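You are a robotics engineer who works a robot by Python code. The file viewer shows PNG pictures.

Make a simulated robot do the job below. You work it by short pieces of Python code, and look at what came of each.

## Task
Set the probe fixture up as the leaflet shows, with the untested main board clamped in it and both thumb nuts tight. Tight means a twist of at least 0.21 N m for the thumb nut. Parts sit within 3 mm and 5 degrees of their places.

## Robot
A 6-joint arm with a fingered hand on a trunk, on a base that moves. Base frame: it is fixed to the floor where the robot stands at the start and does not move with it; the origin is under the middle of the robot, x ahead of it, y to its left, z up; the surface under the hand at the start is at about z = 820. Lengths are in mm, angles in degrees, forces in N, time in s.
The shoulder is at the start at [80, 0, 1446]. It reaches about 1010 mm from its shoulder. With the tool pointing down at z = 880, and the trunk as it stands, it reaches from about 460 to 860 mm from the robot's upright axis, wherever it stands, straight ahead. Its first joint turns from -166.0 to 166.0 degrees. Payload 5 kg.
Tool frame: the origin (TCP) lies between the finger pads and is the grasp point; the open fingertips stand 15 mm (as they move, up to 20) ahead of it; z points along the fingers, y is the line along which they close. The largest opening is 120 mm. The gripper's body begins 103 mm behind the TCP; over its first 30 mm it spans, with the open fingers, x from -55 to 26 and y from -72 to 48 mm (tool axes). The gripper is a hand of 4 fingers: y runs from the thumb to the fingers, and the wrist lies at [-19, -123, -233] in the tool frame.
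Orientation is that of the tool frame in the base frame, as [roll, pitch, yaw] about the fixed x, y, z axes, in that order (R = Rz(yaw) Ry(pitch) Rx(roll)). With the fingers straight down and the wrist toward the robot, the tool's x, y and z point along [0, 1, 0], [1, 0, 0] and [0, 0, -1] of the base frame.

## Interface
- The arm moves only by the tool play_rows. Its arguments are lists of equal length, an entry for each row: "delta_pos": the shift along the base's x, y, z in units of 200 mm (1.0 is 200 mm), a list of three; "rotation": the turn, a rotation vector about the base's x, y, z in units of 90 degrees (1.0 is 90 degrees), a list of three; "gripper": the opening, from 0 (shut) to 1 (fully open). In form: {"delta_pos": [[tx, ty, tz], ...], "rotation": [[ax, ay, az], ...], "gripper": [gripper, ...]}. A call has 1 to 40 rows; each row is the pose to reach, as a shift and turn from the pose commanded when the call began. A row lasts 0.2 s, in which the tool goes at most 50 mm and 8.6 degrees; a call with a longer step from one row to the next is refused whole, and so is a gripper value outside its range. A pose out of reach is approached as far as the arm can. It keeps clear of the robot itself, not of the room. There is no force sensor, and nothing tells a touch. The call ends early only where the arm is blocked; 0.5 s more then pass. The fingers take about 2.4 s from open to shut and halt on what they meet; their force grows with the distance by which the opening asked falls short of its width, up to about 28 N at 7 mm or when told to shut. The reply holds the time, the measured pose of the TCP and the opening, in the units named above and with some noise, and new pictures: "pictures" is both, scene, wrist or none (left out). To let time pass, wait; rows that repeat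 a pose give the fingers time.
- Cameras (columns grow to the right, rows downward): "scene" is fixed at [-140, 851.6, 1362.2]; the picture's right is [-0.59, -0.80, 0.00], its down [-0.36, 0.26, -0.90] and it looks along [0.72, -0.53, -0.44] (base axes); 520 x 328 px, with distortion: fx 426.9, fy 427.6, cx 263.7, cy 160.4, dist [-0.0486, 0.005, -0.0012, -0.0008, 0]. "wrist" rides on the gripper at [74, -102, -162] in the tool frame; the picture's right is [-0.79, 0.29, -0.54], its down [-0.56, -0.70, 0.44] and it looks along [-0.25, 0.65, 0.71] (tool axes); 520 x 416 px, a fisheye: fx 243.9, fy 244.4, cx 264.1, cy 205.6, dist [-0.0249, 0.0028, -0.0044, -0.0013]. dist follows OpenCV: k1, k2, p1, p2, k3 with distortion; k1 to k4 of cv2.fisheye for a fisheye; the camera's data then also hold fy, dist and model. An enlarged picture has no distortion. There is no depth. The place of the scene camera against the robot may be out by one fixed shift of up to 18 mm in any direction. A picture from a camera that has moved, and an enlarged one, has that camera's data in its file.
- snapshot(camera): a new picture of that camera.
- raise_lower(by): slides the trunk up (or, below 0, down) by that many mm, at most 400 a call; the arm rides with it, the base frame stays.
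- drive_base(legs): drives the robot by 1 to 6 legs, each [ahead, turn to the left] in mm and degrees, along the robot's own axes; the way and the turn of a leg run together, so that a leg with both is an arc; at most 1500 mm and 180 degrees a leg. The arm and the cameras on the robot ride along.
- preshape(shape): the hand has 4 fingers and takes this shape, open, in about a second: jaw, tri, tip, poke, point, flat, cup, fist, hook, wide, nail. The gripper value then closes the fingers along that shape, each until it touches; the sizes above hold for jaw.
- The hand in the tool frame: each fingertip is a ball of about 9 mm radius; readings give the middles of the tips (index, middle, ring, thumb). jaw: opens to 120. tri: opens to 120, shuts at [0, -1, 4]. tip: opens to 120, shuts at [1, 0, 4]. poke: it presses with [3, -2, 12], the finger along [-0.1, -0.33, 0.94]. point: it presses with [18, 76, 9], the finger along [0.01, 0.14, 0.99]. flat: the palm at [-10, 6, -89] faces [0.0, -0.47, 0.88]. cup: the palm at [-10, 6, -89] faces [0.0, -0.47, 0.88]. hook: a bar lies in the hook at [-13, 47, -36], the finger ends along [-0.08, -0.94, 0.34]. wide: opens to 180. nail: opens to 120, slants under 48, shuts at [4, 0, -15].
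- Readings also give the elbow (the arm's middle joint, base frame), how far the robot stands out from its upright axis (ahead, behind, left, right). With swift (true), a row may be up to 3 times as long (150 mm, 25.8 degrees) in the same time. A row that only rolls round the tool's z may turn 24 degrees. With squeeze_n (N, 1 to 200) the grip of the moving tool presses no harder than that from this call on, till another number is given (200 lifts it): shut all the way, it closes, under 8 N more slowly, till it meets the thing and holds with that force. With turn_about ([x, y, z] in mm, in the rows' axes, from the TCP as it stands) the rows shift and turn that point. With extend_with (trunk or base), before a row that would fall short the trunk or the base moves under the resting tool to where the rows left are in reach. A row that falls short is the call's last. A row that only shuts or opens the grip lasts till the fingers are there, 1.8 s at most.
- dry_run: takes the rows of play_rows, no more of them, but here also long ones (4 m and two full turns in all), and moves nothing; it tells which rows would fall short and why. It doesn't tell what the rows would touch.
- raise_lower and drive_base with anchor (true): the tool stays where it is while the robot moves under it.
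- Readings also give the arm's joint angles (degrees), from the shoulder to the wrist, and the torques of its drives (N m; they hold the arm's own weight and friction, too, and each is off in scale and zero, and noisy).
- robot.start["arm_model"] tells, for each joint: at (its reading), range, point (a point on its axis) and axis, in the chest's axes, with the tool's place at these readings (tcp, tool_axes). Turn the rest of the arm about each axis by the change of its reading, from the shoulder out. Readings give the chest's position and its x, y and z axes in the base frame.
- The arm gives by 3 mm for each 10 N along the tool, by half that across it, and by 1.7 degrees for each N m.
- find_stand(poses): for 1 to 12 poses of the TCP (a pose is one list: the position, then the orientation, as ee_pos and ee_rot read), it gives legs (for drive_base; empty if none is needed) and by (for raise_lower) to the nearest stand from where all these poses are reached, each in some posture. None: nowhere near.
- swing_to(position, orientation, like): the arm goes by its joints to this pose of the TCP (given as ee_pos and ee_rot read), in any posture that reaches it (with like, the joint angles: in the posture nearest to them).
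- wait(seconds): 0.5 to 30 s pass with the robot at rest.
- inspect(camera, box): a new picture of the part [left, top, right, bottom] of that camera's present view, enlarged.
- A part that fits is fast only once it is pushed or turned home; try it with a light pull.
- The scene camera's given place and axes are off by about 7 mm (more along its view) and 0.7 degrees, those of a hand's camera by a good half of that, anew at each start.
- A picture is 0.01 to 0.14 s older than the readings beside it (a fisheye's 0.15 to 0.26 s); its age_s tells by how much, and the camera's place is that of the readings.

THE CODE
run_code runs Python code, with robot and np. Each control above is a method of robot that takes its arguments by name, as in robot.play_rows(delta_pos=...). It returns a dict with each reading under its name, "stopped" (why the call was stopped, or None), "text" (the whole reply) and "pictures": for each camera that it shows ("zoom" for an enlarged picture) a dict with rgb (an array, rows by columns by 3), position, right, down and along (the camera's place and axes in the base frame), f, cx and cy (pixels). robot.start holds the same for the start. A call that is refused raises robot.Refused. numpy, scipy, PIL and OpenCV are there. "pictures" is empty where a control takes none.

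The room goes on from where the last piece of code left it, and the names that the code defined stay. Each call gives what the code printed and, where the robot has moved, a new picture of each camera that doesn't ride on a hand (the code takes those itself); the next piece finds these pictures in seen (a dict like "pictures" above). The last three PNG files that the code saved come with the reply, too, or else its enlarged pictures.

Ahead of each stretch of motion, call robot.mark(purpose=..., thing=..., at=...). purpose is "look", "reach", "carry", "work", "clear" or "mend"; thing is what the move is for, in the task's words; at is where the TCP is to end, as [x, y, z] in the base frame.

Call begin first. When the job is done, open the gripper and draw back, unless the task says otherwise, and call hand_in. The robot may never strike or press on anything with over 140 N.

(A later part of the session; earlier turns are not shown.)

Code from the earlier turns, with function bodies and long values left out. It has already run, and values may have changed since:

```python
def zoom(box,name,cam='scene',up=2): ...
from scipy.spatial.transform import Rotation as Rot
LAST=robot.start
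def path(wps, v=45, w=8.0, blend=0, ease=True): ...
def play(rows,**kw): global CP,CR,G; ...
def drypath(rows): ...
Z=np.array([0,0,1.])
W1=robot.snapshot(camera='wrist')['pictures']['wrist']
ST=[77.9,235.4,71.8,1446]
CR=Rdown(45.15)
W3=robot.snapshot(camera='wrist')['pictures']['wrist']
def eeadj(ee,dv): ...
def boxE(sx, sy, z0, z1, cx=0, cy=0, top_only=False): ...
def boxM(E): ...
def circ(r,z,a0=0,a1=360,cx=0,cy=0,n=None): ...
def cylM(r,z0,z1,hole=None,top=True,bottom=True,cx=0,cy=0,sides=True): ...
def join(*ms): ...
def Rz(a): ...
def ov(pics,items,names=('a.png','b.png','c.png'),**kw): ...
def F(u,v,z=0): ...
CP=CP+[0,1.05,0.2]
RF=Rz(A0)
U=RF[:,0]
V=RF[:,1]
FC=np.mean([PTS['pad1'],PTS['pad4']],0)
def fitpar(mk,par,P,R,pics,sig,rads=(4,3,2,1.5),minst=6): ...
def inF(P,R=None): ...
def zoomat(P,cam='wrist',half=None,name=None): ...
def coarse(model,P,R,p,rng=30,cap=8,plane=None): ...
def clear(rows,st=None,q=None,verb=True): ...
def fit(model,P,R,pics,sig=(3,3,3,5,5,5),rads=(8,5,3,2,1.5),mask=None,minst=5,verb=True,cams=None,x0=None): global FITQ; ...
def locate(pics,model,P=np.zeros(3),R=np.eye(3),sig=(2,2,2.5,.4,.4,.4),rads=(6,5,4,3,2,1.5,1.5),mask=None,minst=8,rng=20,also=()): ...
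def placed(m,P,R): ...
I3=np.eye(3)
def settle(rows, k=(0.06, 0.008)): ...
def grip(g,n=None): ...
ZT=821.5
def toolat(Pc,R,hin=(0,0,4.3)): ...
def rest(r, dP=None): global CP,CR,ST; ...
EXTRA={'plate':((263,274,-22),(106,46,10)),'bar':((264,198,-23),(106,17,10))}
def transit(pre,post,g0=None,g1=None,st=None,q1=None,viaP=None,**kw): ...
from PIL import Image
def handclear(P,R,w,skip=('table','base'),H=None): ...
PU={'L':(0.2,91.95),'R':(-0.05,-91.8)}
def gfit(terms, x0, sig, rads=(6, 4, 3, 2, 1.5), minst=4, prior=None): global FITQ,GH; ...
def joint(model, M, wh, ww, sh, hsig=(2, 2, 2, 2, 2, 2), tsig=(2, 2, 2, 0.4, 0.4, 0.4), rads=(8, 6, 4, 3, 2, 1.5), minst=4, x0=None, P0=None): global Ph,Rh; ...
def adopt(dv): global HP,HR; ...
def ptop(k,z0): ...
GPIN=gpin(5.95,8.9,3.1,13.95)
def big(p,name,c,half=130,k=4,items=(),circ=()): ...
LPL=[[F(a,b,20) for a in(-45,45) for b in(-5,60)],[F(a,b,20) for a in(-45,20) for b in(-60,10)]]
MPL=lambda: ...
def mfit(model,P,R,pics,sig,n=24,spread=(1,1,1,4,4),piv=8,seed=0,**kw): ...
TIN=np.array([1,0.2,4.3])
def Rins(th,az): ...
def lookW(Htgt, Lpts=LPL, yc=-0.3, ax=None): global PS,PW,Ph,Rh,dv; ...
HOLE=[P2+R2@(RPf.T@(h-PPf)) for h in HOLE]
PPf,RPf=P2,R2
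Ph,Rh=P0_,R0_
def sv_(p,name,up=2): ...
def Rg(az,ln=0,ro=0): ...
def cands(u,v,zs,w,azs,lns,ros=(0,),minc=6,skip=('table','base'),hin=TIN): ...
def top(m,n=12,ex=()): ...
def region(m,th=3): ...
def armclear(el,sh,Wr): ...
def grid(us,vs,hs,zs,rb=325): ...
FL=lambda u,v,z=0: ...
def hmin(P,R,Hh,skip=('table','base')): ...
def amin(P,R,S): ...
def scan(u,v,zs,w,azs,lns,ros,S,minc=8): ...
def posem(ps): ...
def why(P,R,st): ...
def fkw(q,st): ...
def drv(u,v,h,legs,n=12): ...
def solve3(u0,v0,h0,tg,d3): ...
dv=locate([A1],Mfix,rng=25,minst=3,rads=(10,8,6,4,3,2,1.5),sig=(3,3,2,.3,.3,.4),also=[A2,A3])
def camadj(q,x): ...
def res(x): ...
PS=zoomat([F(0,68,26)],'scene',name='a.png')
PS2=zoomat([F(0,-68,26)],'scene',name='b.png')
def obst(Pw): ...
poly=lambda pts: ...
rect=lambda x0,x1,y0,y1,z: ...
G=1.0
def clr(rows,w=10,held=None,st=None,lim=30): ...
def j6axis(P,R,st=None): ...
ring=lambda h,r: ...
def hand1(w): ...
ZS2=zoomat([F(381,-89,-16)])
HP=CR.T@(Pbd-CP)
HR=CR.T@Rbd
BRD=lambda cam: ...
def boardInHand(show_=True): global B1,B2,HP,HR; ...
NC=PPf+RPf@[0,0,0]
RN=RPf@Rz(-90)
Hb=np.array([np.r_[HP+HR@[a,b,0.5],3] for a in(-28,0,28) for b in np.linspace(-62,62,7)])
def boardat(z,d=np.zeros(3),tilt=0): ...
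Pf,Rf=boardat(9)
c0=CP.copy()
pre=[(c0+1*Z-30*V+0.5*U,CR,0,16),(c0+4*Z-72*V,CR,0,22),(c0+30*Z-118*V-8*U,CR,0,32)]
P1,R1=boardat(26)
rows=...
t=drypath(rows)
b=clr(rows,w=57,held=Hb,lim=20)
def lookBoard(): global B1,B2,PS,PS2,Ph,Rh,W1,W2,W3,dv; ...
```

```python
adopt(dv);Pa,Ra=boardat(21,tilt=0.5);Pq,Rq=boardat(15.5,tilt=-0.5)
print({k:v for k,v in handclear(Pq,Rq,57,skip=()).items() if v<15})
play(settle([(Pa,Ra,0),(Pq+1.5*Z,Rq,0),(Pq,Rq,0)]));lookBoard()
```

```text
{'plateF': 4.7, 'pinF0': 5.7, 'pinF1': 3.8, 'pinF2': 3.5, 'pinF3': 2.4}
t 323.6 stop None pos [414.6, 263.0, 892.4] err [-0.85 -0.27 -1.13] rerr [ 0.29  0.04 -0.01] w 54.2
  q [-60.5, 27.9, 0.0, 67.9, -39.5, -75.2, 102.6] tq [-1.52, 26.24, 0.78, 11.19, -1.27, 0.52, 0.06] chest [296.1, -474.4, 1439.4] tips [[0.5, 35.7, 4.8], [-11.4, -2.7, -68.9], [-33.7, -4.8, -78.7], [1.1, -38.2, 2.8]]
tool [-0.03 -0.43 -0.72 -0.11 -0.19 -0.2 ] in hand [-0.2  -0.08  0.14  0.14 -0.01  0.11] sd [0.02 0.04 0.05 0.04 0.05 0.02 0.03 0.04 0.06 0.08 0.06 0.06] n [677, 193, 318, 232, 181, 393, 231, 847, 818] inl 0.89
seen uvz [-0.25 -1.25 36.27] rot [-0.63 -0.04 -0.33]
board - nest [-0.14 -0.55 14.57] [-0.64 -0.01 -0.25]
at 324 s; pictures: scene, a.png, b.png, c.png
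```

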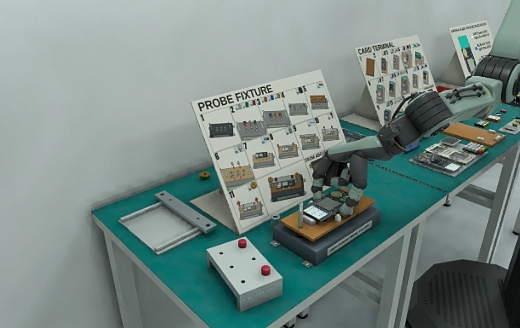

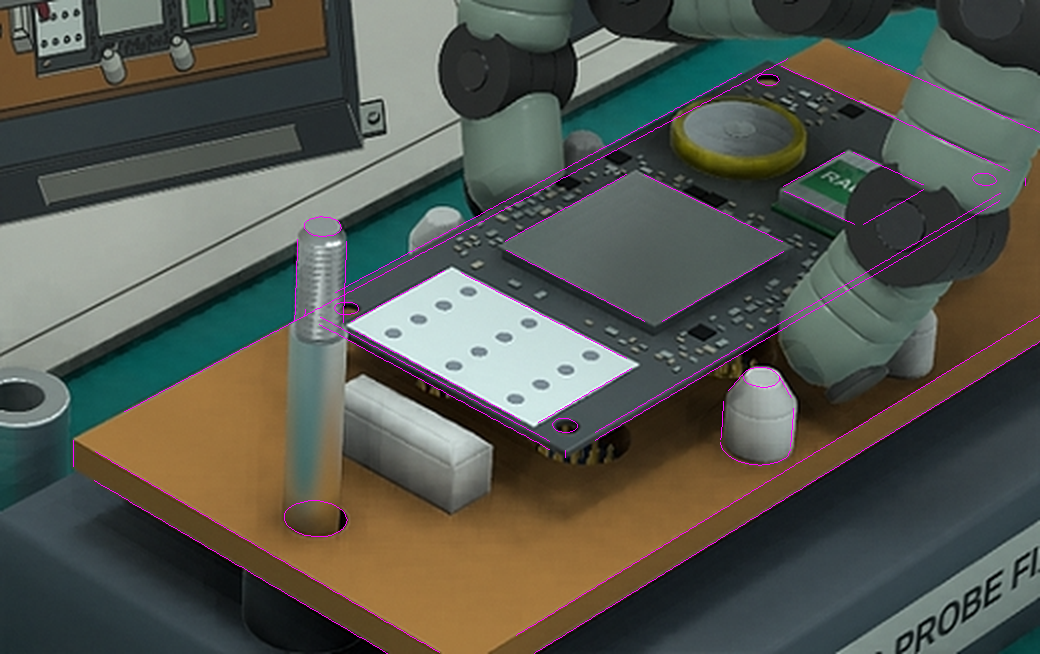

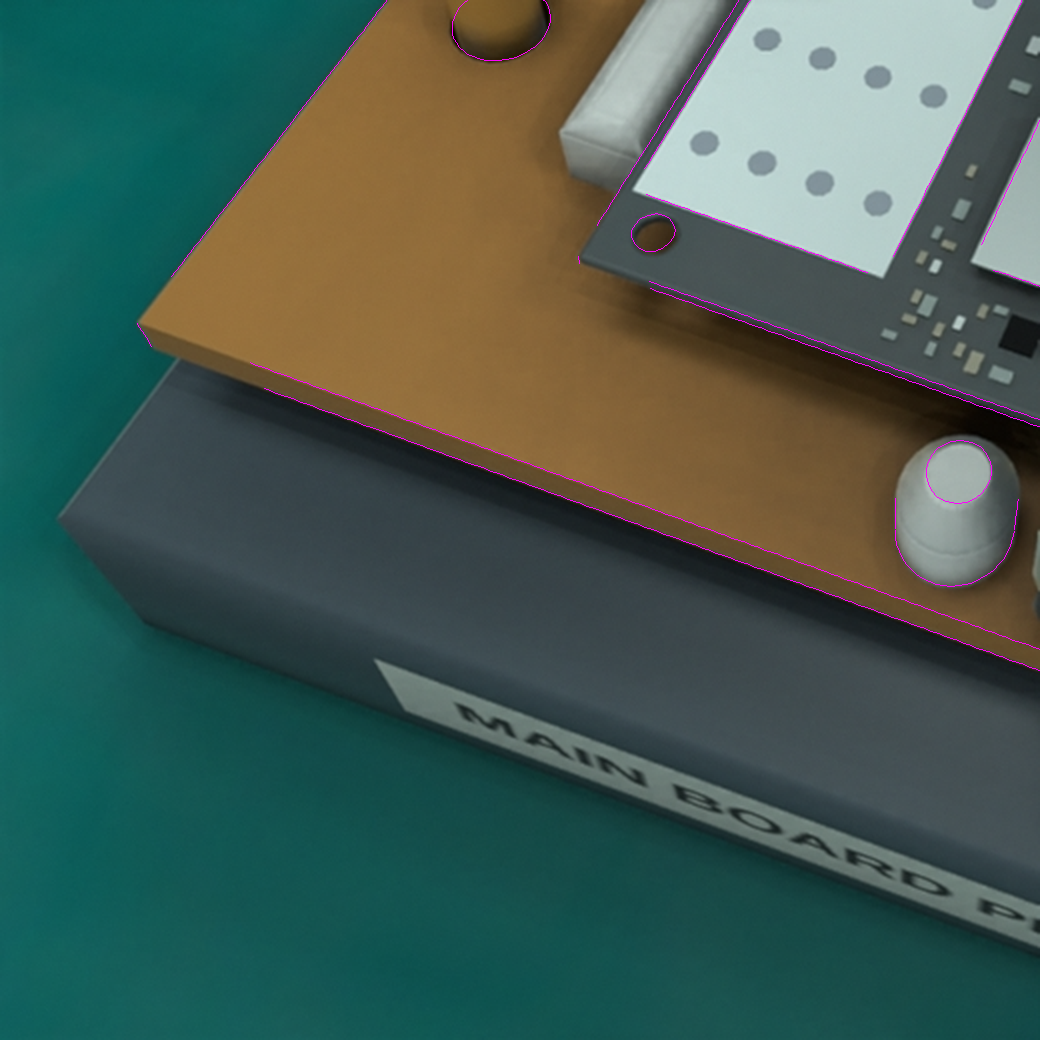

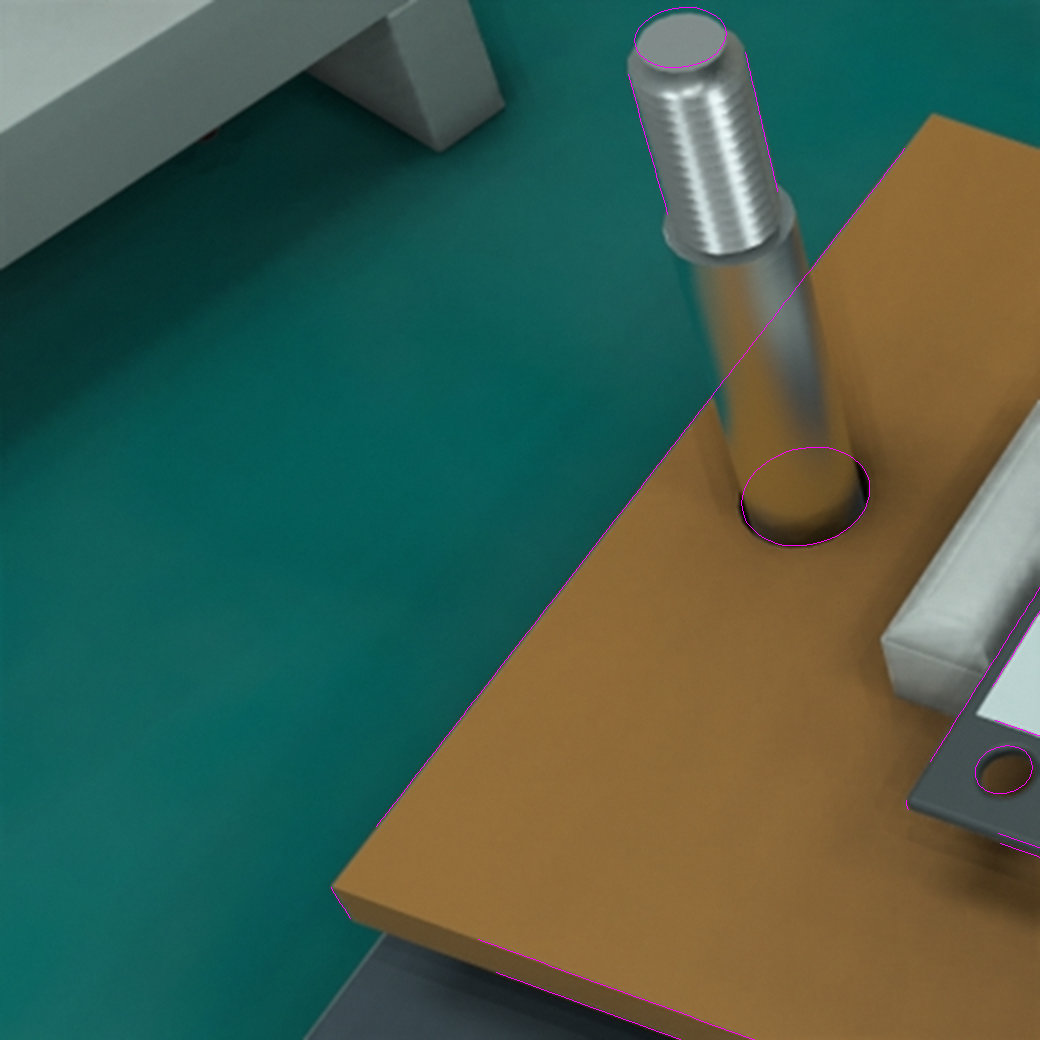

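```python
adopt(dv);Pq,Rq=boardat(11.9,d=-0.2*V,tilt=-0.3)
play(settle([(Pq+0.8*Z,Rq,0),(Pq,Rq,0)],k=(0.1,)))
robot.mark(purpose='clear',thing='main board',at=[float(x) for x in CP+60*Z]);grip(66/120)
PS=zoomat([NC+40*V],'scene');PS2=zoomat([NC-30*V],'scene')
PBf,RBf=fit(BRD,NC+1.6*Z+0.2*V,RN,[PS,PS2],sig=(.5,.5,2,1,1,1),minst=4,rads=(8,6,4,3,2,1.5));print((RN.T@(PBf-NC)).round(2),Rot.from_matrix(RN.T@RBf).as_rotvec(degrees=True).round(2));ov([PS,PS2],[(BRD,PBf,RBf)])
```

```text
t 324.5 stop None pos [414.5, 262.5, 891.3] err [-1.03 -0.69  1.15] rerr [0.34 0.49 0.47] w 54.3
  q [-60.2, 27.5, 0.0, 68.1, -39.0, -74.3, 102.4] tq [-1.73, 25.98, 0.68, 10.88, -1.4, 0.66, 0.16] chest [296.0, -474.6, 1439.4] tips [[0.5, 35.7, 4.8], [-11.4, -2.7, -68.9], [-33.7, -4.8, -78.7], [1.1, -38.2, 2.8]]
t 326.0 stop None pos [414.7, 262.4, 891.4] err [-0.83 -0.79  1.25] rerr [0.34 0.49 0.47] w 65.0
  q [-60.2, 27.5, 0.0, 68.1, -39.0, -74.4, 102.4] tq [-1.86, 25.7, 0.67, 10.79, -1.27, 0.51, 0.07] chest [296.1, -474.7, 1439.4] tips [[0.0, 41.2, 5.2], [-10.8, -3.9, -56.5], [-32.9, -8.2, -67.0], [1.3, -44.0, 3.3]]
fit d [-0.75 -0.76 -0.18  0.15  0.12 -0.38] sd [0.33 0.35 0.3  0.07 0.1  0.09] n [816, 812] inl 0.88
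[-0.82 -0.48  1.42] [ 0.17  0.11 -0.38]
at 326 s; pictures: scene, a.png, b.png
```

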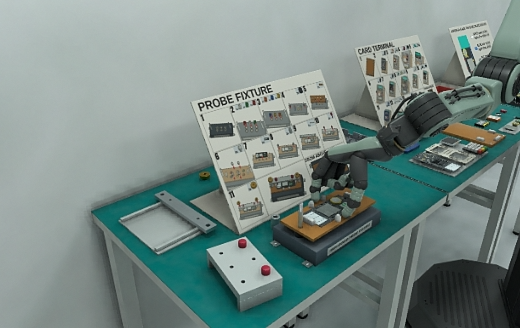

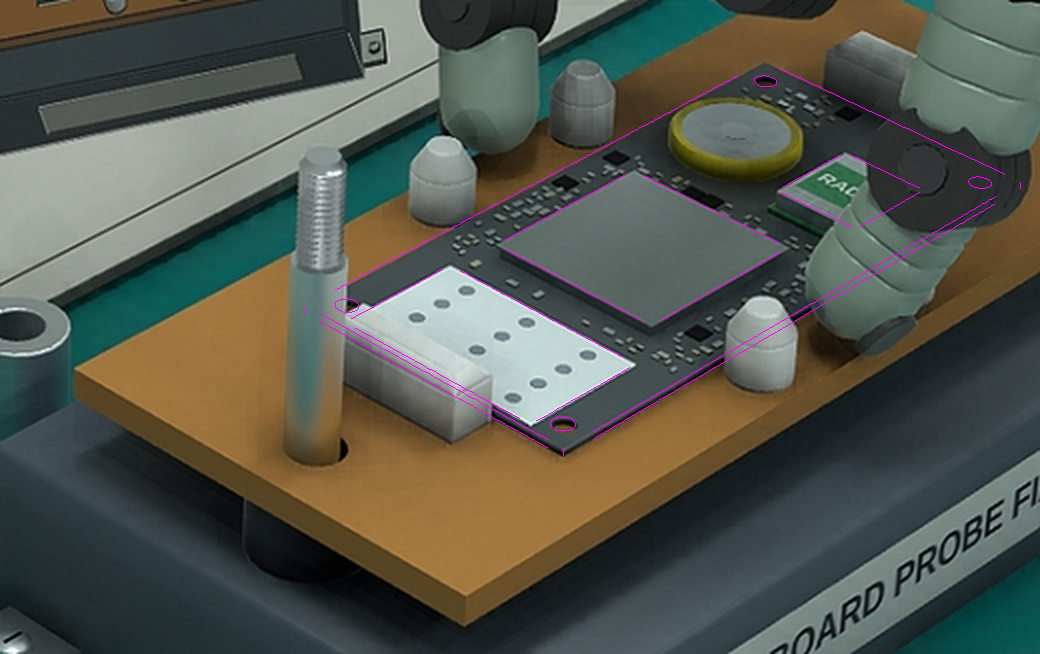

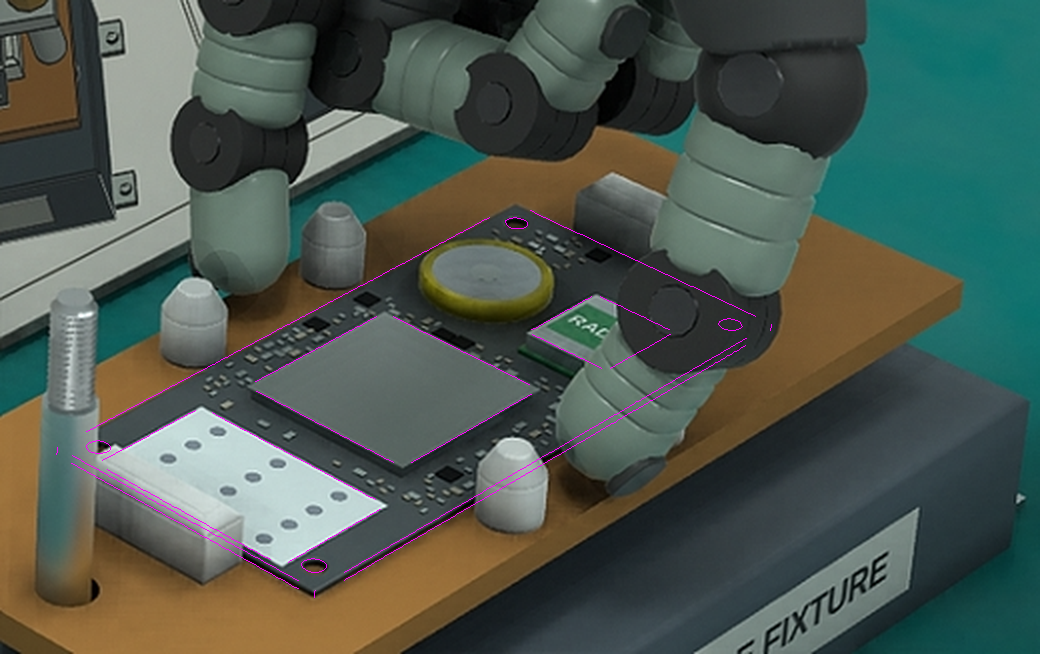

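```python
EXTRA['boardF']=((0,-1,23),(30,64,3.5))
PS=zoomat([F(84,80,-15)],'scene');PW=zoomat([F(84,80,-15)]);W1=zoomat([F(-45,105,20),F(0,92,20),F(0,92,70)]);W2=zoomat([F(45,105,20),F(0,92,20),F(45,60,20)])
dv=locate([W1,W2],join(MPL(),placed(ptop('L',58.5),FC,RF)),rng=14,minst=4,rads=(8,6,4,3,2,1.5),also=[PW])
SLV=cylM(10,0,33,hole=5.3);P0=F(84,80,-33.3);P0=coarse(SLV,P0,I3,PS,rng=20,plane=True)
mk=lambda x:cylM(x[0],0,x[1],hole=x[2],cx=x[3],cy=x[4]);par=fitpar(mk,[10,33,5.3,0,0],P0,I3,[PS,PW],[1,2,1,3,3],rads=(12,8,6,4,3,2,1.5),minst=4)
SL1=P0+[par[3],par[4],0];SLV=cylM(par[0],0,par[1],hole=par[2]);print(inF(SL1));ov([PS,PW],[(SLV,SL1,I3)])
P0=coarse(SLV,F(381,-89,-33.3),I3,ZS2,rng=40,plane=True);SL2,_=fit(SLV,P0,I3,[ZS2],sig=(3,3,.5,.01,.01,.01),minst=4);print(inF(SL2));ov([ZS2],[(SLV,SL2,I3)],names=['c.png'])
```

```text
tool true-cmd [ 0.16 -0.13  0.1  -0.26  0.46  0.17] sd [0.16 0.11 0.24 0.08 0.08 0.09] n [209, 197] inl 0.88
[10.02 32.7   5.21  0.36 -0.14] inl 0.8506224066390041
uvz [ 84.35  79.83 -33.3 ]
fit d [ 0.16  0.18 -0.33 -0.   -0.    0.  ] sd [0.23 0.37 0.44 0.01 0.01 0.01] n [213] inl 0.66
uvz [379.75 -90.3  -33.63]
at 326 s; pictures: a.png, b.png, c.png
```

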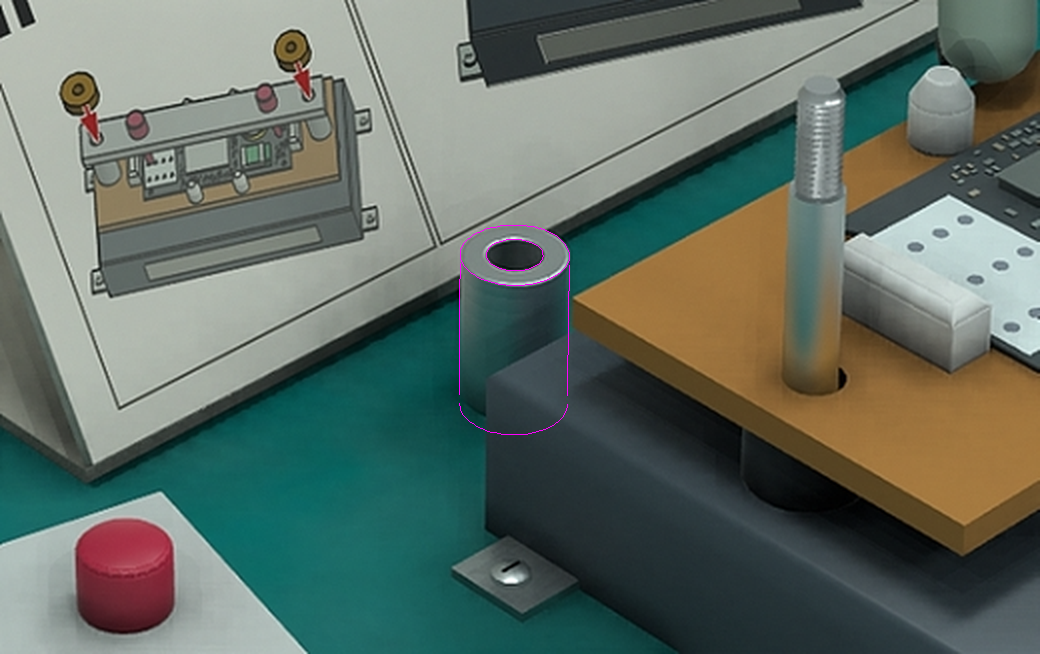

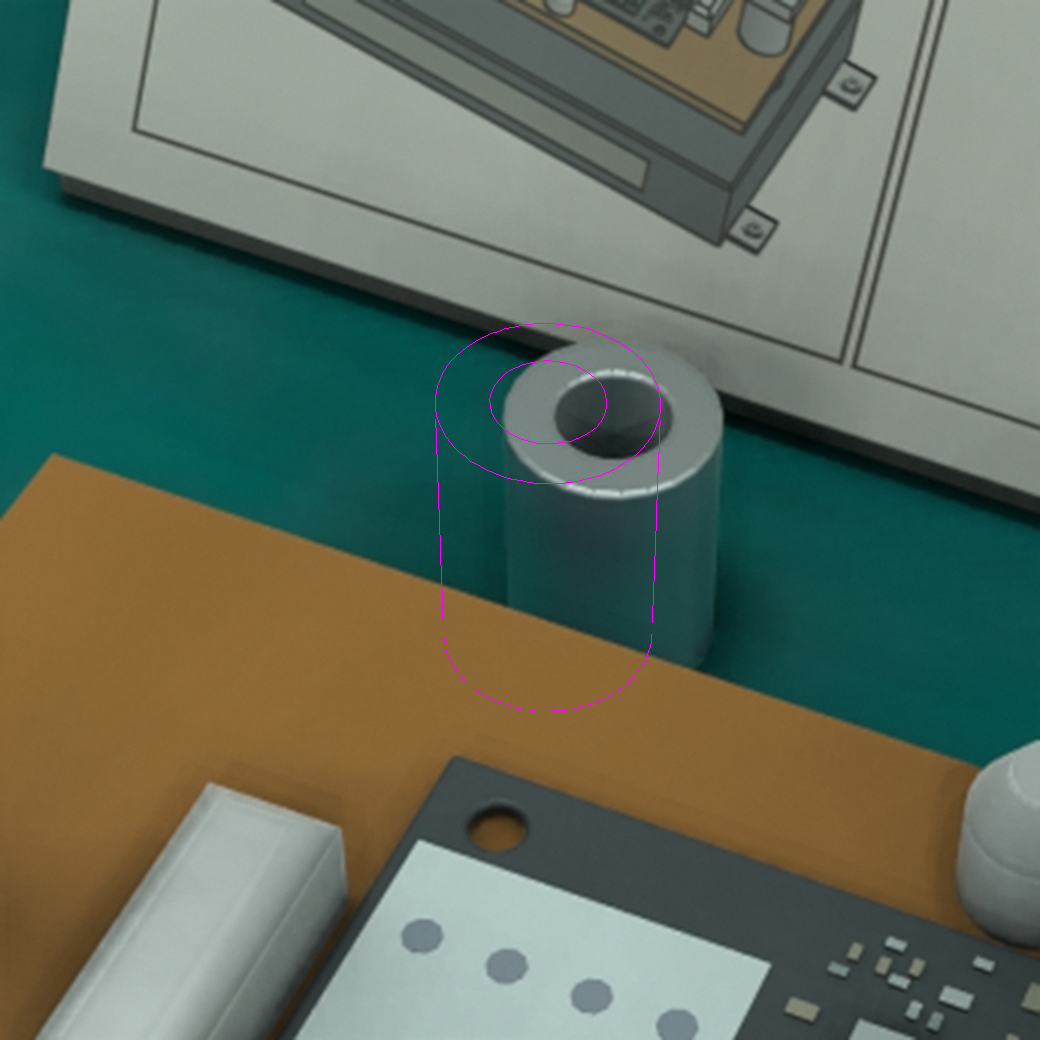

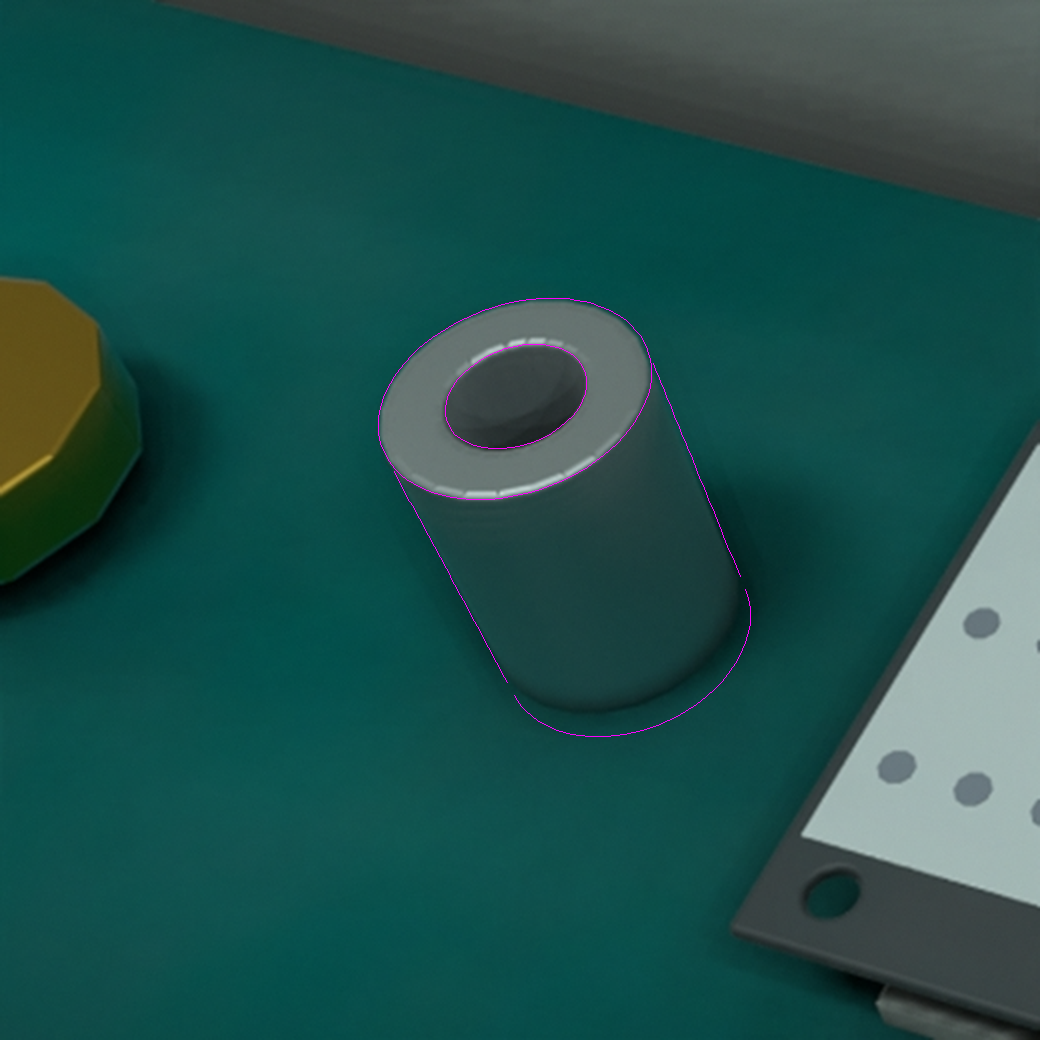

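```python
import inspect as _i
SLV=cylM(10,0,30,hole=5.2)
print(inF(SL1),inF(SL2),ZT-FC[2])
P0=F(87,74,ZT-FC[2])
PS=zoomat([P0+15*Z],'scene');PW=zoomat([P0+15*Z]);
big(PS,'a.png',P0+15*Z,130,3,[(SLV,P0,I3)]);big(PW,'b.png',P0+15*Z,200,2,[(SLV,P0,I3)])
s=robot.snapshot(camera='scene');Image.fromarray(np.asarray(s['pictures']['scene']['rgb']).astype(np.uint8)).resize((1040,656)).save('c.png')
```

```text
uvz [ 84.35  79.83 -33.3 ] uvz [379.75 -90.3  -33.63] -33.29228376384299
at 326 s; pictures: a.png, b.png, c.png
```

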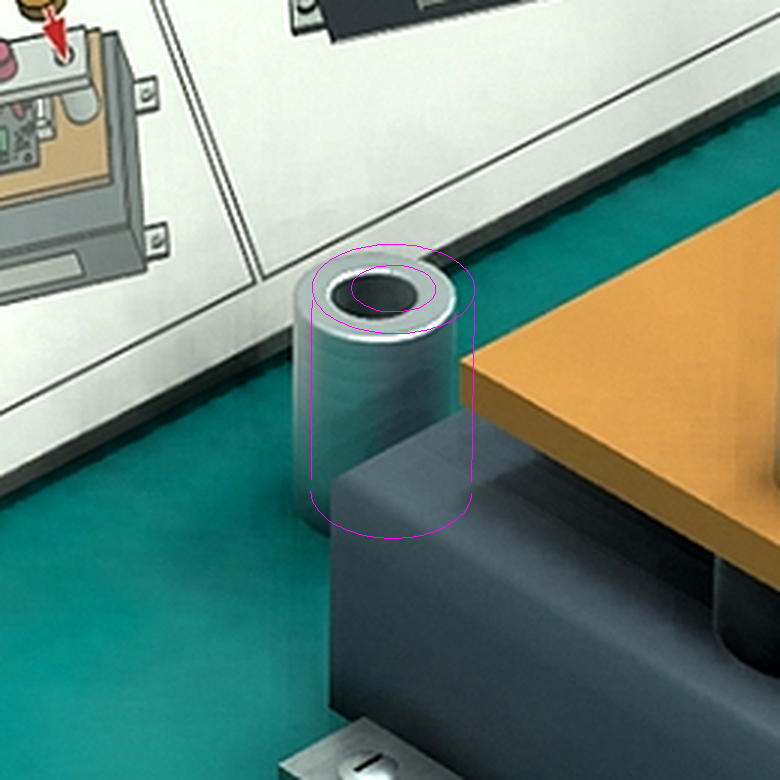

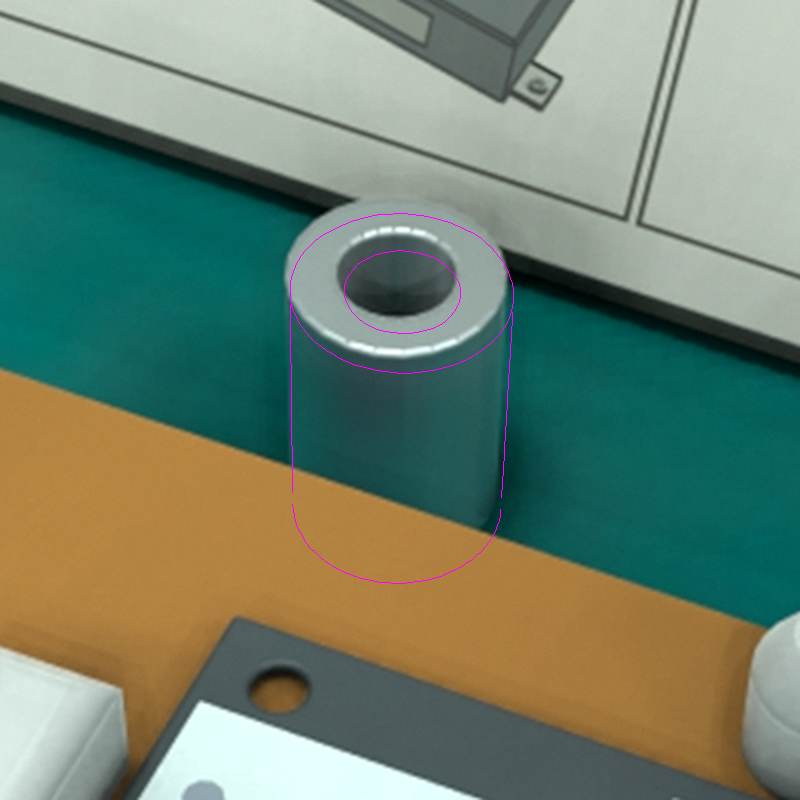

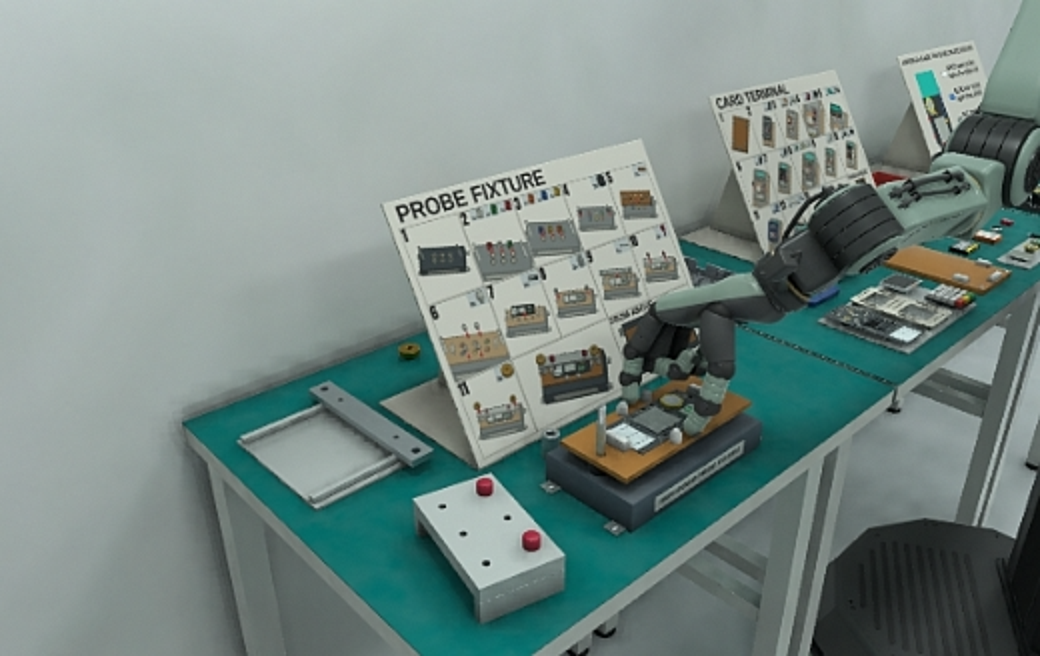

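```python
SLT=cylM(10,12,30,hole=5.2,bottom=False)
P0=F(88,76.5,ZT-FC[2])
SL1,_=mfit(SLT,P0,I3,[PS,PW],(3,3,2,.01,.01,.01),spread=(1.5,1.5,1,0,0));print(inF(SL1))
big(PS,'a.png',SL1+15*Z,130,3,[(SLV,SL1,I3)]);big(PW,'b.png',SL1+15*Z,200,2,[(SLV,SL1,I3)])
par=fitpar(lambda x:cylM(x[0],12,x[1],hole=x[2],bottom=False,cx=x[3],cy=x[4]),[10,30,5.2,0,0],SL1,I3,[PS,PW],[1,2,1,2,2],minst=3)
# leaflet pictures of steps 8..11 for reference
Z8=zoom([235,130,345,200],'c.png',up=2)
```

```text
1720.28 [40.21 87.95 96.97] [ 24.3   0.8 -51.9]
1586.31 [40.28 87.43 96.32] [ 24.3   0.8 -51.9]
1578.17 [40.28 87.42 96.3 ] [ 24.3   0.8 -51.9]
1512.19 [39.74 87.42 97.38] [ 24.3   0.8 -51.9]
uvz [ 89.43  75.6  -34.12]
[10.03 30.06  5.34 -0.01 -0.01] inl 0.7968253968253968
at 326 s; pictures: a.png, b.png, c.png
```

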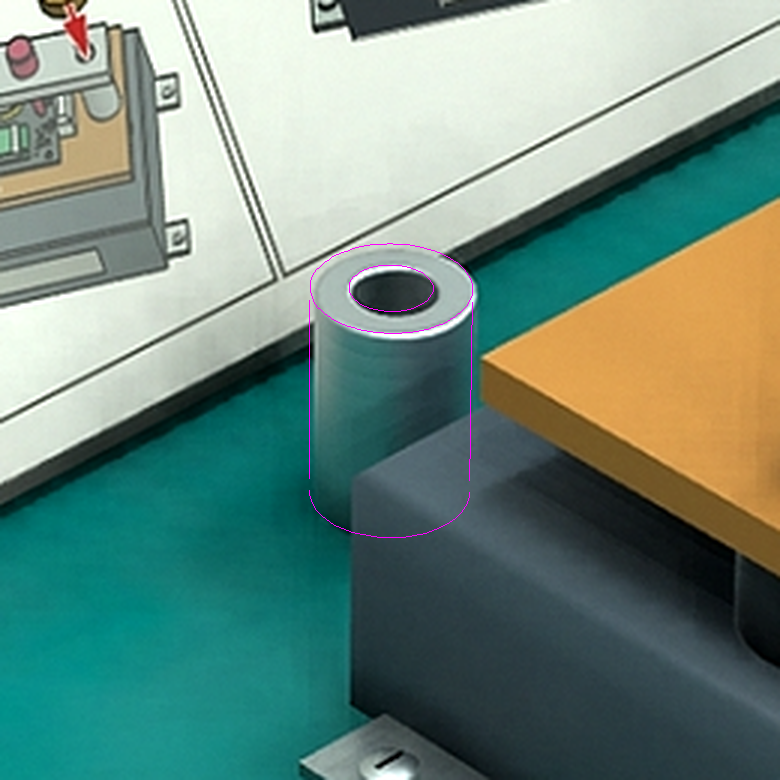

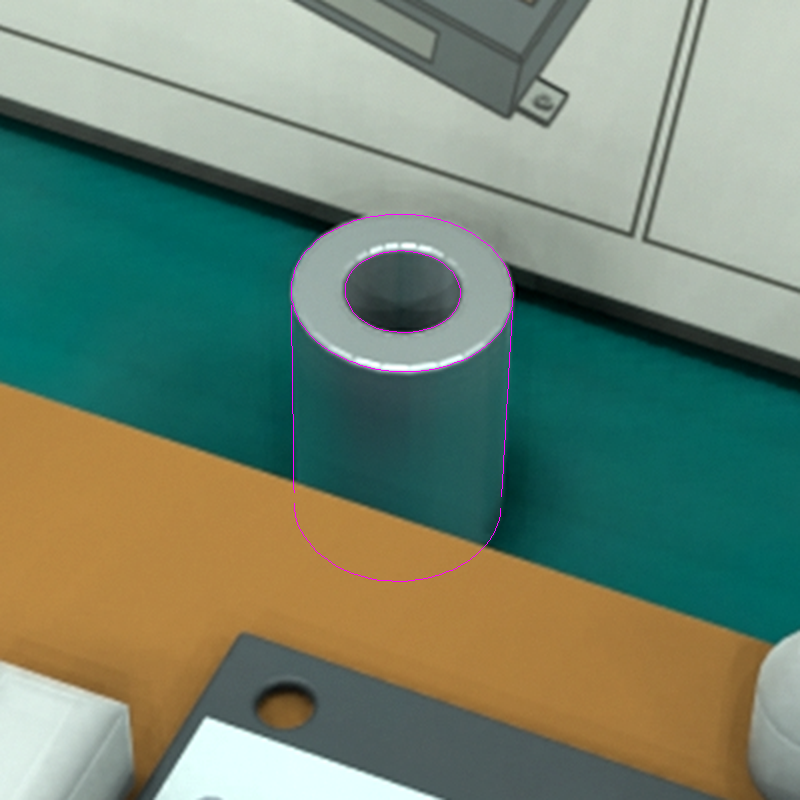

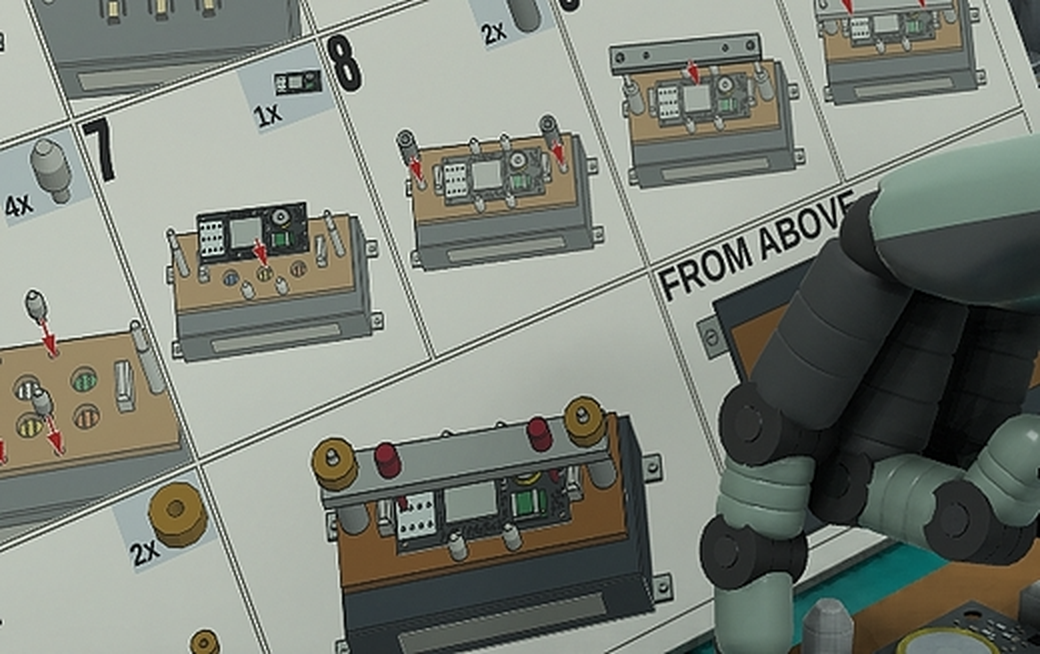

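```python
SL1=F(89.0,75.4,-33.3);EXTRA['sleeve1']=((89,75.4,-18.3),(10,10,15))
print(inF(CP),Rot.from_matrix(CR).as_rotvec())
for az in (-30,0,20,40,60,75,90,110):
    for ln in (0,):
        R=Rg(az,ln);P=toolat(SL1+24*Z,R,TIN);c=handclear(P,R,42,skip=('table','sleeve1'));k=sorted(c,key=c.get)[:3]
        P2=toolat(F(*PU['L'],44.1),R,TIN);c2=handclear(P2,R,36,skip=('table','sleeve1'));k2=sorted(c2,key=c2.get)[:3]
        print(az,ln,'pick',[(a,c[a]) for a in k],why(P,R,ST),'| place',[(a,c2[a]) for a in k2],why(P2,R,ST))
print(LAST['joint angles'])
```

```text
uvz [-0.03 -1.37 35.36] [-1.88 -2.07 -0.43]
-30 0 pick [('base', -10.5), ('plateF', -4.9), ('leaf', 0.6)] FAR | place [('postL', 2.5), ('stopL', 6.7), ('boardF', 13.8)] FAR
0 0 pick [('base', -14.0), ('plateF', -8.9), ('leaf', -2.9)] FAR | place [('postL', 2.6), ('plateF', 14.4), ('stopL', 15.7)] FAR
20 0 pick [('base', -12.1), ('plateF', -6.7), ('leaf', 0.1)] FAR | place [('postL', 2.6), ('stopL', 8.8), ('plateF', 14.4)] FAR
40 0 pick [('base', -7.8), ('plateF', -0.1), ('leaf', 1.5)] FAR | place [('postL', 2.6), ('stopL', 3.9), ('boardF', 10.9)] postR 189@18 q[-56  56  22 -32 -55  60]
60 0 pick [('base', 1.1), ('leaf', 4.2), ('plateF', 10.8)] FAR | place [('postL', 2.6), ('stopL', 2.9), ('boardF', 8.6)] postR 169@17 q[-53  48  38 -17 -53  29]
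75 0 pick [('base', 9.5), ('leaf', 9.8), ('plateF', 20.8)] FAR | place [('postL', 2.5), ('stopL', 2.9), ('boardF', 8.1)] postR 163@18 q[-50  47  40  -4 -50   7]
90 0 pick [('leaf', 16.7), ('base', 17.3), ('leafsup', 24.8)] FAR | place [('postL', 2.5), ('stopL', 2.9), ('boardF', 8.0)] postR 165@18 q[-47  49  35  10 -49 -17]
110 0 pick [('base', 4.4), ('leaf', 14.9), ('plateF', 15.7)] FAR | place [('postL', 2.4), ('stopL', 2.9), ('boardF', 8.3)] FAR
[-60.2, 27.5, 0.0, 68.1, -39.0, -74.4, 102.4]
at 326 s; pictures: none, as the robot has not moved
```

```python
SL2=F(381,-89.5,-33.3);N2=F(374,-27,-33.3)
for z in (1340,1310,1280):
    st=ST[:3]+[z];print('z',z)
    for az,ln in ((85,0),(90,0),(95,0)):
        R=Rg(az,ln);P=toolat(SL1+24*Z,R,TIN);P2=toolat(F(*PU['L'],44.1),R,TIN);P3=toolat(F(*PU['L'],110),R,TIN)
        print(' ',az,ln,'pick',why(P,R,st),'| place',why(P2,R,st),why(P3,R,st))
    R=Rg(135,-44);print('  sl2',why(toolat(SL2+24*Z,R,TIN),R,st))
    for az in (60,90,120,135,150,180):
        R=Rg(az,-44);print('   postR',az,why(toolat(F(*PU['R'],44),R,TIN),R,st),'|',why(toolat(F(*PU['R'],110),R,TIN),R,st))
    R=Rg(146,-56);print('  nut2',why(toolat(N2+11*Z,R,TIN),R,st))
```

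```text
z 1340
  85 0 pick leaf 103@20 q[-41  49  45  10 -58 -17] | place postR 141@14 q[-48  47  56   4 -67  -7] postR 185@11 q[-48  50  62   4 -76  -6]
  90 0 pick leaf 94@20 q[-40  50  42  14 -58 -24] | place postR 142@14 q[-47  48  55   8 -67 -13] postR 185@11 q[-47  51  61   8 -76 -12]
  95 0 pick leaf 85@20 q[-39  52  39  18 -58 -31] | place postR 143@14 q[-47  49  53  12 -67 -20] postR 186@11 q[-47  51  59  11 -76 -18]
  sl2 leaf 36@15 q[ -10   40   53   47  -62 -122]
   postR 60 table 112@0 q[-67  29  81 -54 -93  10] | table 124@0 q[-67  32  87 -55 -99   2]
   postR 90 table 68@0 q[-63  16 101 -37 -76 -17] | table 80@0 q[-63  20 107 -36 -84 -23]
   postR 120 table 52@0 q[-52   9 111  -4 -66 -53] | table 62@0 q[-52  14 118  -4 -77 -54]
   postR 135 table 52@0 q[-45   9 112  15 -68 -74] | table 61@0 q[-45  14 118  14 -78 -71]
   postR 150 table 56@0 q[-39  11 109  32 -74 -92] | table 66@0 q[-39  16 115  31 -83 -87]
   postR 180 leaf 82@20 q[ -31   21   94   53  -94 -120] | table 95@0 q[ -31   25  100   54 -100 -112]
  nut2 FAR
z 1310
  85 0 pick leaf 103@20 q[-41  49  50  10 -63 -16] | place postR 133@13 q[-48  48  59   4 -71  -7] postR 175@10 q[-48  52  64   4 -79  -6]
  90 0 pick leaf 94@20 q[-40  50  47  14 -63 -23] | place postR 134@13 q[-47  49  58   8 -71 -13] postR 175@10 q[-47  52  63   8 -79 -12]
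  95 0 pick leaf 85@20 q[-39  51  45  17 -63 -29] | place postR 135@13 q[-47  50  56  12 -71 -19] postR 176@10 q[-47  53  62  11 -79 -17]
  sl2 leaf 39@15 q[ -10   40   58   46  -66 -118]
   postR 60 table 86@0 q[-67  30  84 -54 -96   6] | table 102@0 q[ -67   34   89  -55 -101   -1]
   postR 90 table 43@0 q[-63  18 104 -37 -80 -20] | table 57@0 q[-63  23 110 -36 -88 -26]
   postR 120 table 26@0 q[-52  11 115  -4 -71 -54] | table 38@0 q[-52  16 120  -4 -82 -55]
   postR 135 table 25@0 q[-45  11 115  15 -72 -73] | table 38@0 q[-45  16 120  14 -83 -70]
   postR 150 table 30@0 q[-39  13 112  31 -79 -90] | table 43@0 q[-39  18 117  31 -88 -84]
   postR 180 table 57@0 q[ -31   23   97   53  -97 -116] | table 73@0 q[ -31   27  102   55 -102 -109]
  nut2 leaf 26@13 q[ -11   48   34   64  -57 -150]
z 1280
  85 0 pick leaf 103@20 q[-41  49  54   9 -67 -15] | place postR 125@13 q[-48  50  62   4 -75  -6] postR 165@9 q[-48  54  66   4 -83  -6]
  90 0 pick leaf 94@20 q[-40  50  52  13 -67 -21] | place postR 125@12 q[-47  50  61   8 -75 -12] postR 165@9 q[-47  54  65   8 -82 -11]
  95 0 pick leaf 85@20 q[-39  52  49  17 -67 -28] | place postR 126@12 q[-47  51  59  11 -75 -18] postR 166@9 q[-47  55  63  11 -82 -16]
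  sl2 leaf 41@15 q[ -10   40   63   44  -69 -114]
   postR 60 table 63@0 q[-67  32  87 -54 -98   3] | table 82@0 q[ -67   36   91  -56 -103   -5]
   postR 90 table 18@0 q[-63  20 107 -36 -84 -23] | table 37@0 q[-63  25 111 -36 -92 -29]
   postR 120 table 1@0 q[-52  13 117  -4 -76 -54] | table 17@0 q[-52  19 122  -4 -86 -55]
   postR 135 table 0@0 q[-45  13 117  14 -77 -71] | table 16@0 q[-45  19 122  14 -88 -69]
   postR 150 table 5@0 q[-39  15 114  31 -83 -87] | table 22@0 q[-39  21 119  31 -92 -82]
   postR 180 table 34@0 q[ -31   24  100   54  -99 -113] | table 52@0 q[ -31   29  104   55 -105 -105]
  nut2 leaf 30@13 q[ -11   46   42   60  -60 -143]
at 326 s; pictures: none, as the robot has not moved
```

```python
Rs1=Rg(88,0);DZ=126
Ph1=toolat(SL1+52*Z,Rs1,TIN)
rows=path([(CP+35*Z,CR,G,22),(Ph1+DZ*Z,Rs1,42/120)],blend=0.5)
clr(rows,w=40);b,qs,e=clear(rows);print(len(rows),drypath(rows))
st=ST[:3]+[ST[3]-DZ];print(why(Ph1,Rs1,st),handclear(Ph1,Rs1,42))
```

```text
{'postR': (20.8, 0, 59), 'base': (26.6, 0, 15), 'plateF': (6.6, 0, 15), 'stopR': (26.8, 0, 54), 'pinF0': (6.5, 0, 0), 'pinF1': (4.3, 0, 0), 'pinF2': (4.4, 0, 16), 'pinF3': (2.8, 0, 15), 'boardF': (5.7, 0, 15)}
clear {'postR': (21.9, 0, 58), 'plateF': (12.1, 0, 15), 'pinF0': (8.5, 0, 0), 'pinF1': (6.6, 0, 0), 'pinF2': (7.3, 0, 15), 'pinF3': (4.9, 0, 15), 'boardF': (9.6, 0, 15)} ikerr 0.0001 qend [-40.  50.   0.  52.  12. -66. -19.] J6 min -78.0
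14 every row is in reach
leaf 111@20 q[-40  50  52  12 -66 -19] {'leaf': 30.4, 'wall': 295.3, 'leafsup': 36.5, 'postL': 71.7, 'postR': 112.1, 'rack': 63.7, 'leaf2': 516.3, 'bar': 96.4, 'stand': 111.5, 'plateF': 33.4, 'stopL': 65.8, 'stopR': 111.8, 'pin4': 80.8, 'pin5': 149.8, 'pinF0': 55.6, 'pinF1': 34.6, 'pinF2': 116.2, 'pinF3': 107.1, 'sleeve1': 20.1, 'next': 369.9, 'sleeve2': 288.3, 'bstand': 302.8, 'boardF': 47.2}
at 326 s; pictures: scene
```

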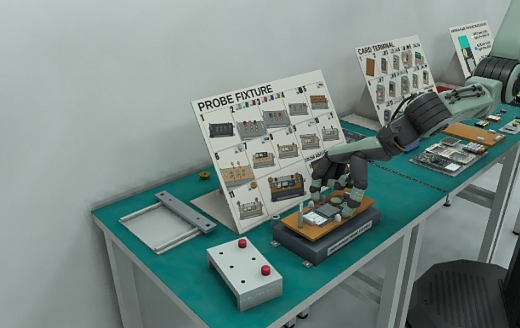

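```python
robot.mark(purpose='reach',thing='first grey sleeve',at=[float(x) for x in toolat(SL1+24*Z,Rs1,TIN)])
play(rows)
r=robot.raise_lower(by=-DZ);print(r['text'][:200]);rest(r)
print(inF(CP),inF(Ph1))
```

```text
t 329.3 stop None pos [496.8, 349.7, 1003.7] err [-0.49  1.2  -0.09] rerr [-0.32  0.28  0.16] w 43.6
  q [-40.3, 49.8, 0.0, 51.7, 11.8, -66.6, -19.1] tq [-1.68, 34.47, 0.78, 11.86, 0.66, 1.19, 0.12] chest [295.8, -474.6, 1439.3] tips [[-0.1, 30.4, 5.2], [-12.1, -4.1, -56.6], [-33.1, -8.2, -65.7], [0.3, -31.0, 3.1]]
time_s: 331.2
ee_pos: [495.7, 350.4, 877.5]
ee_rot: [-179.8, -0.3, -176.1]
gripper_width: 43.5
shape: tip
fingertips: [[-0.1, 30.4, 5.2], [-10.6, -4.7, -54.9], [-33.1, -8.2, -65.7], [0.3, -31.0, 3.1]]
t 331.2 stop None pos [495.7, 350.4, 877.5] err [0. 0. 0.] rerr [0. 0. 0.] w 43.5
  q [-40.3, 49.8, 0.0, 51.9, 11.8, -66.7, -18.9] tq [-2.18, 35.19, 0.6, 11.47, 0.52, 1.23, 0.16] chest [297.8, -474.5, 1312.6] tips [[-0.1, 30.4, 5.2], [-10.6, -4.7, -54.9], [-33.1, -8.2, -65.7], [0.3, -31.0, 3.1]]
ST [ 297.8 -474.5   35.8 1312.6]
uvz [88.6  77.22 22.71] uvz [89.99 75.17 23.  ]
at 331 s; pictures: scene
```

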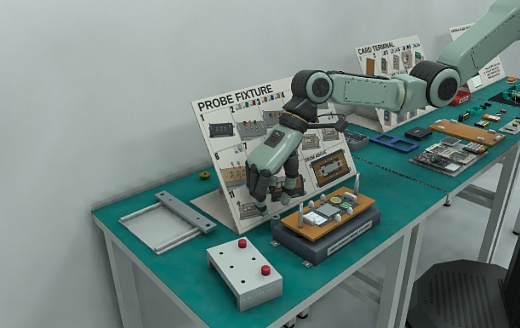

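```python
print([np.round([RF.T@(p-FC) for p in L]).tolist() for L in LPL])
s=robot.snapshot(camera='wrist');Image.fromarray(np.asarray(s['pictures']['wrist']['rgb']).astype(np.uint8)).resize((1040,832)).save('c.png')
PW=zoomat([SL1+20*Z]);PS=zoomat([SL1+30*Z],'scene')
big(PW,'a.png',SL1+20*Z,200,2,[(SLV,SL1,I3)]);big(PS,'b.png',SL1+35*Z,160,2,[(SLV,SL1,I3)])
```

```text
[[[-45.0, -5.0, 20.0], [-45.0, 60.0, 20.0], [45.0, -5.0, 20.0], [45.0, 60.0, 20.0]], [[-45.0, -60.0, 20.0], [-45.0, 10.0, 20.0], [20.0, -60.0, 20.0], [20.0, 10.0, 20.0]]]
at 331 s; pictures: c.png, a.png, b.png
```

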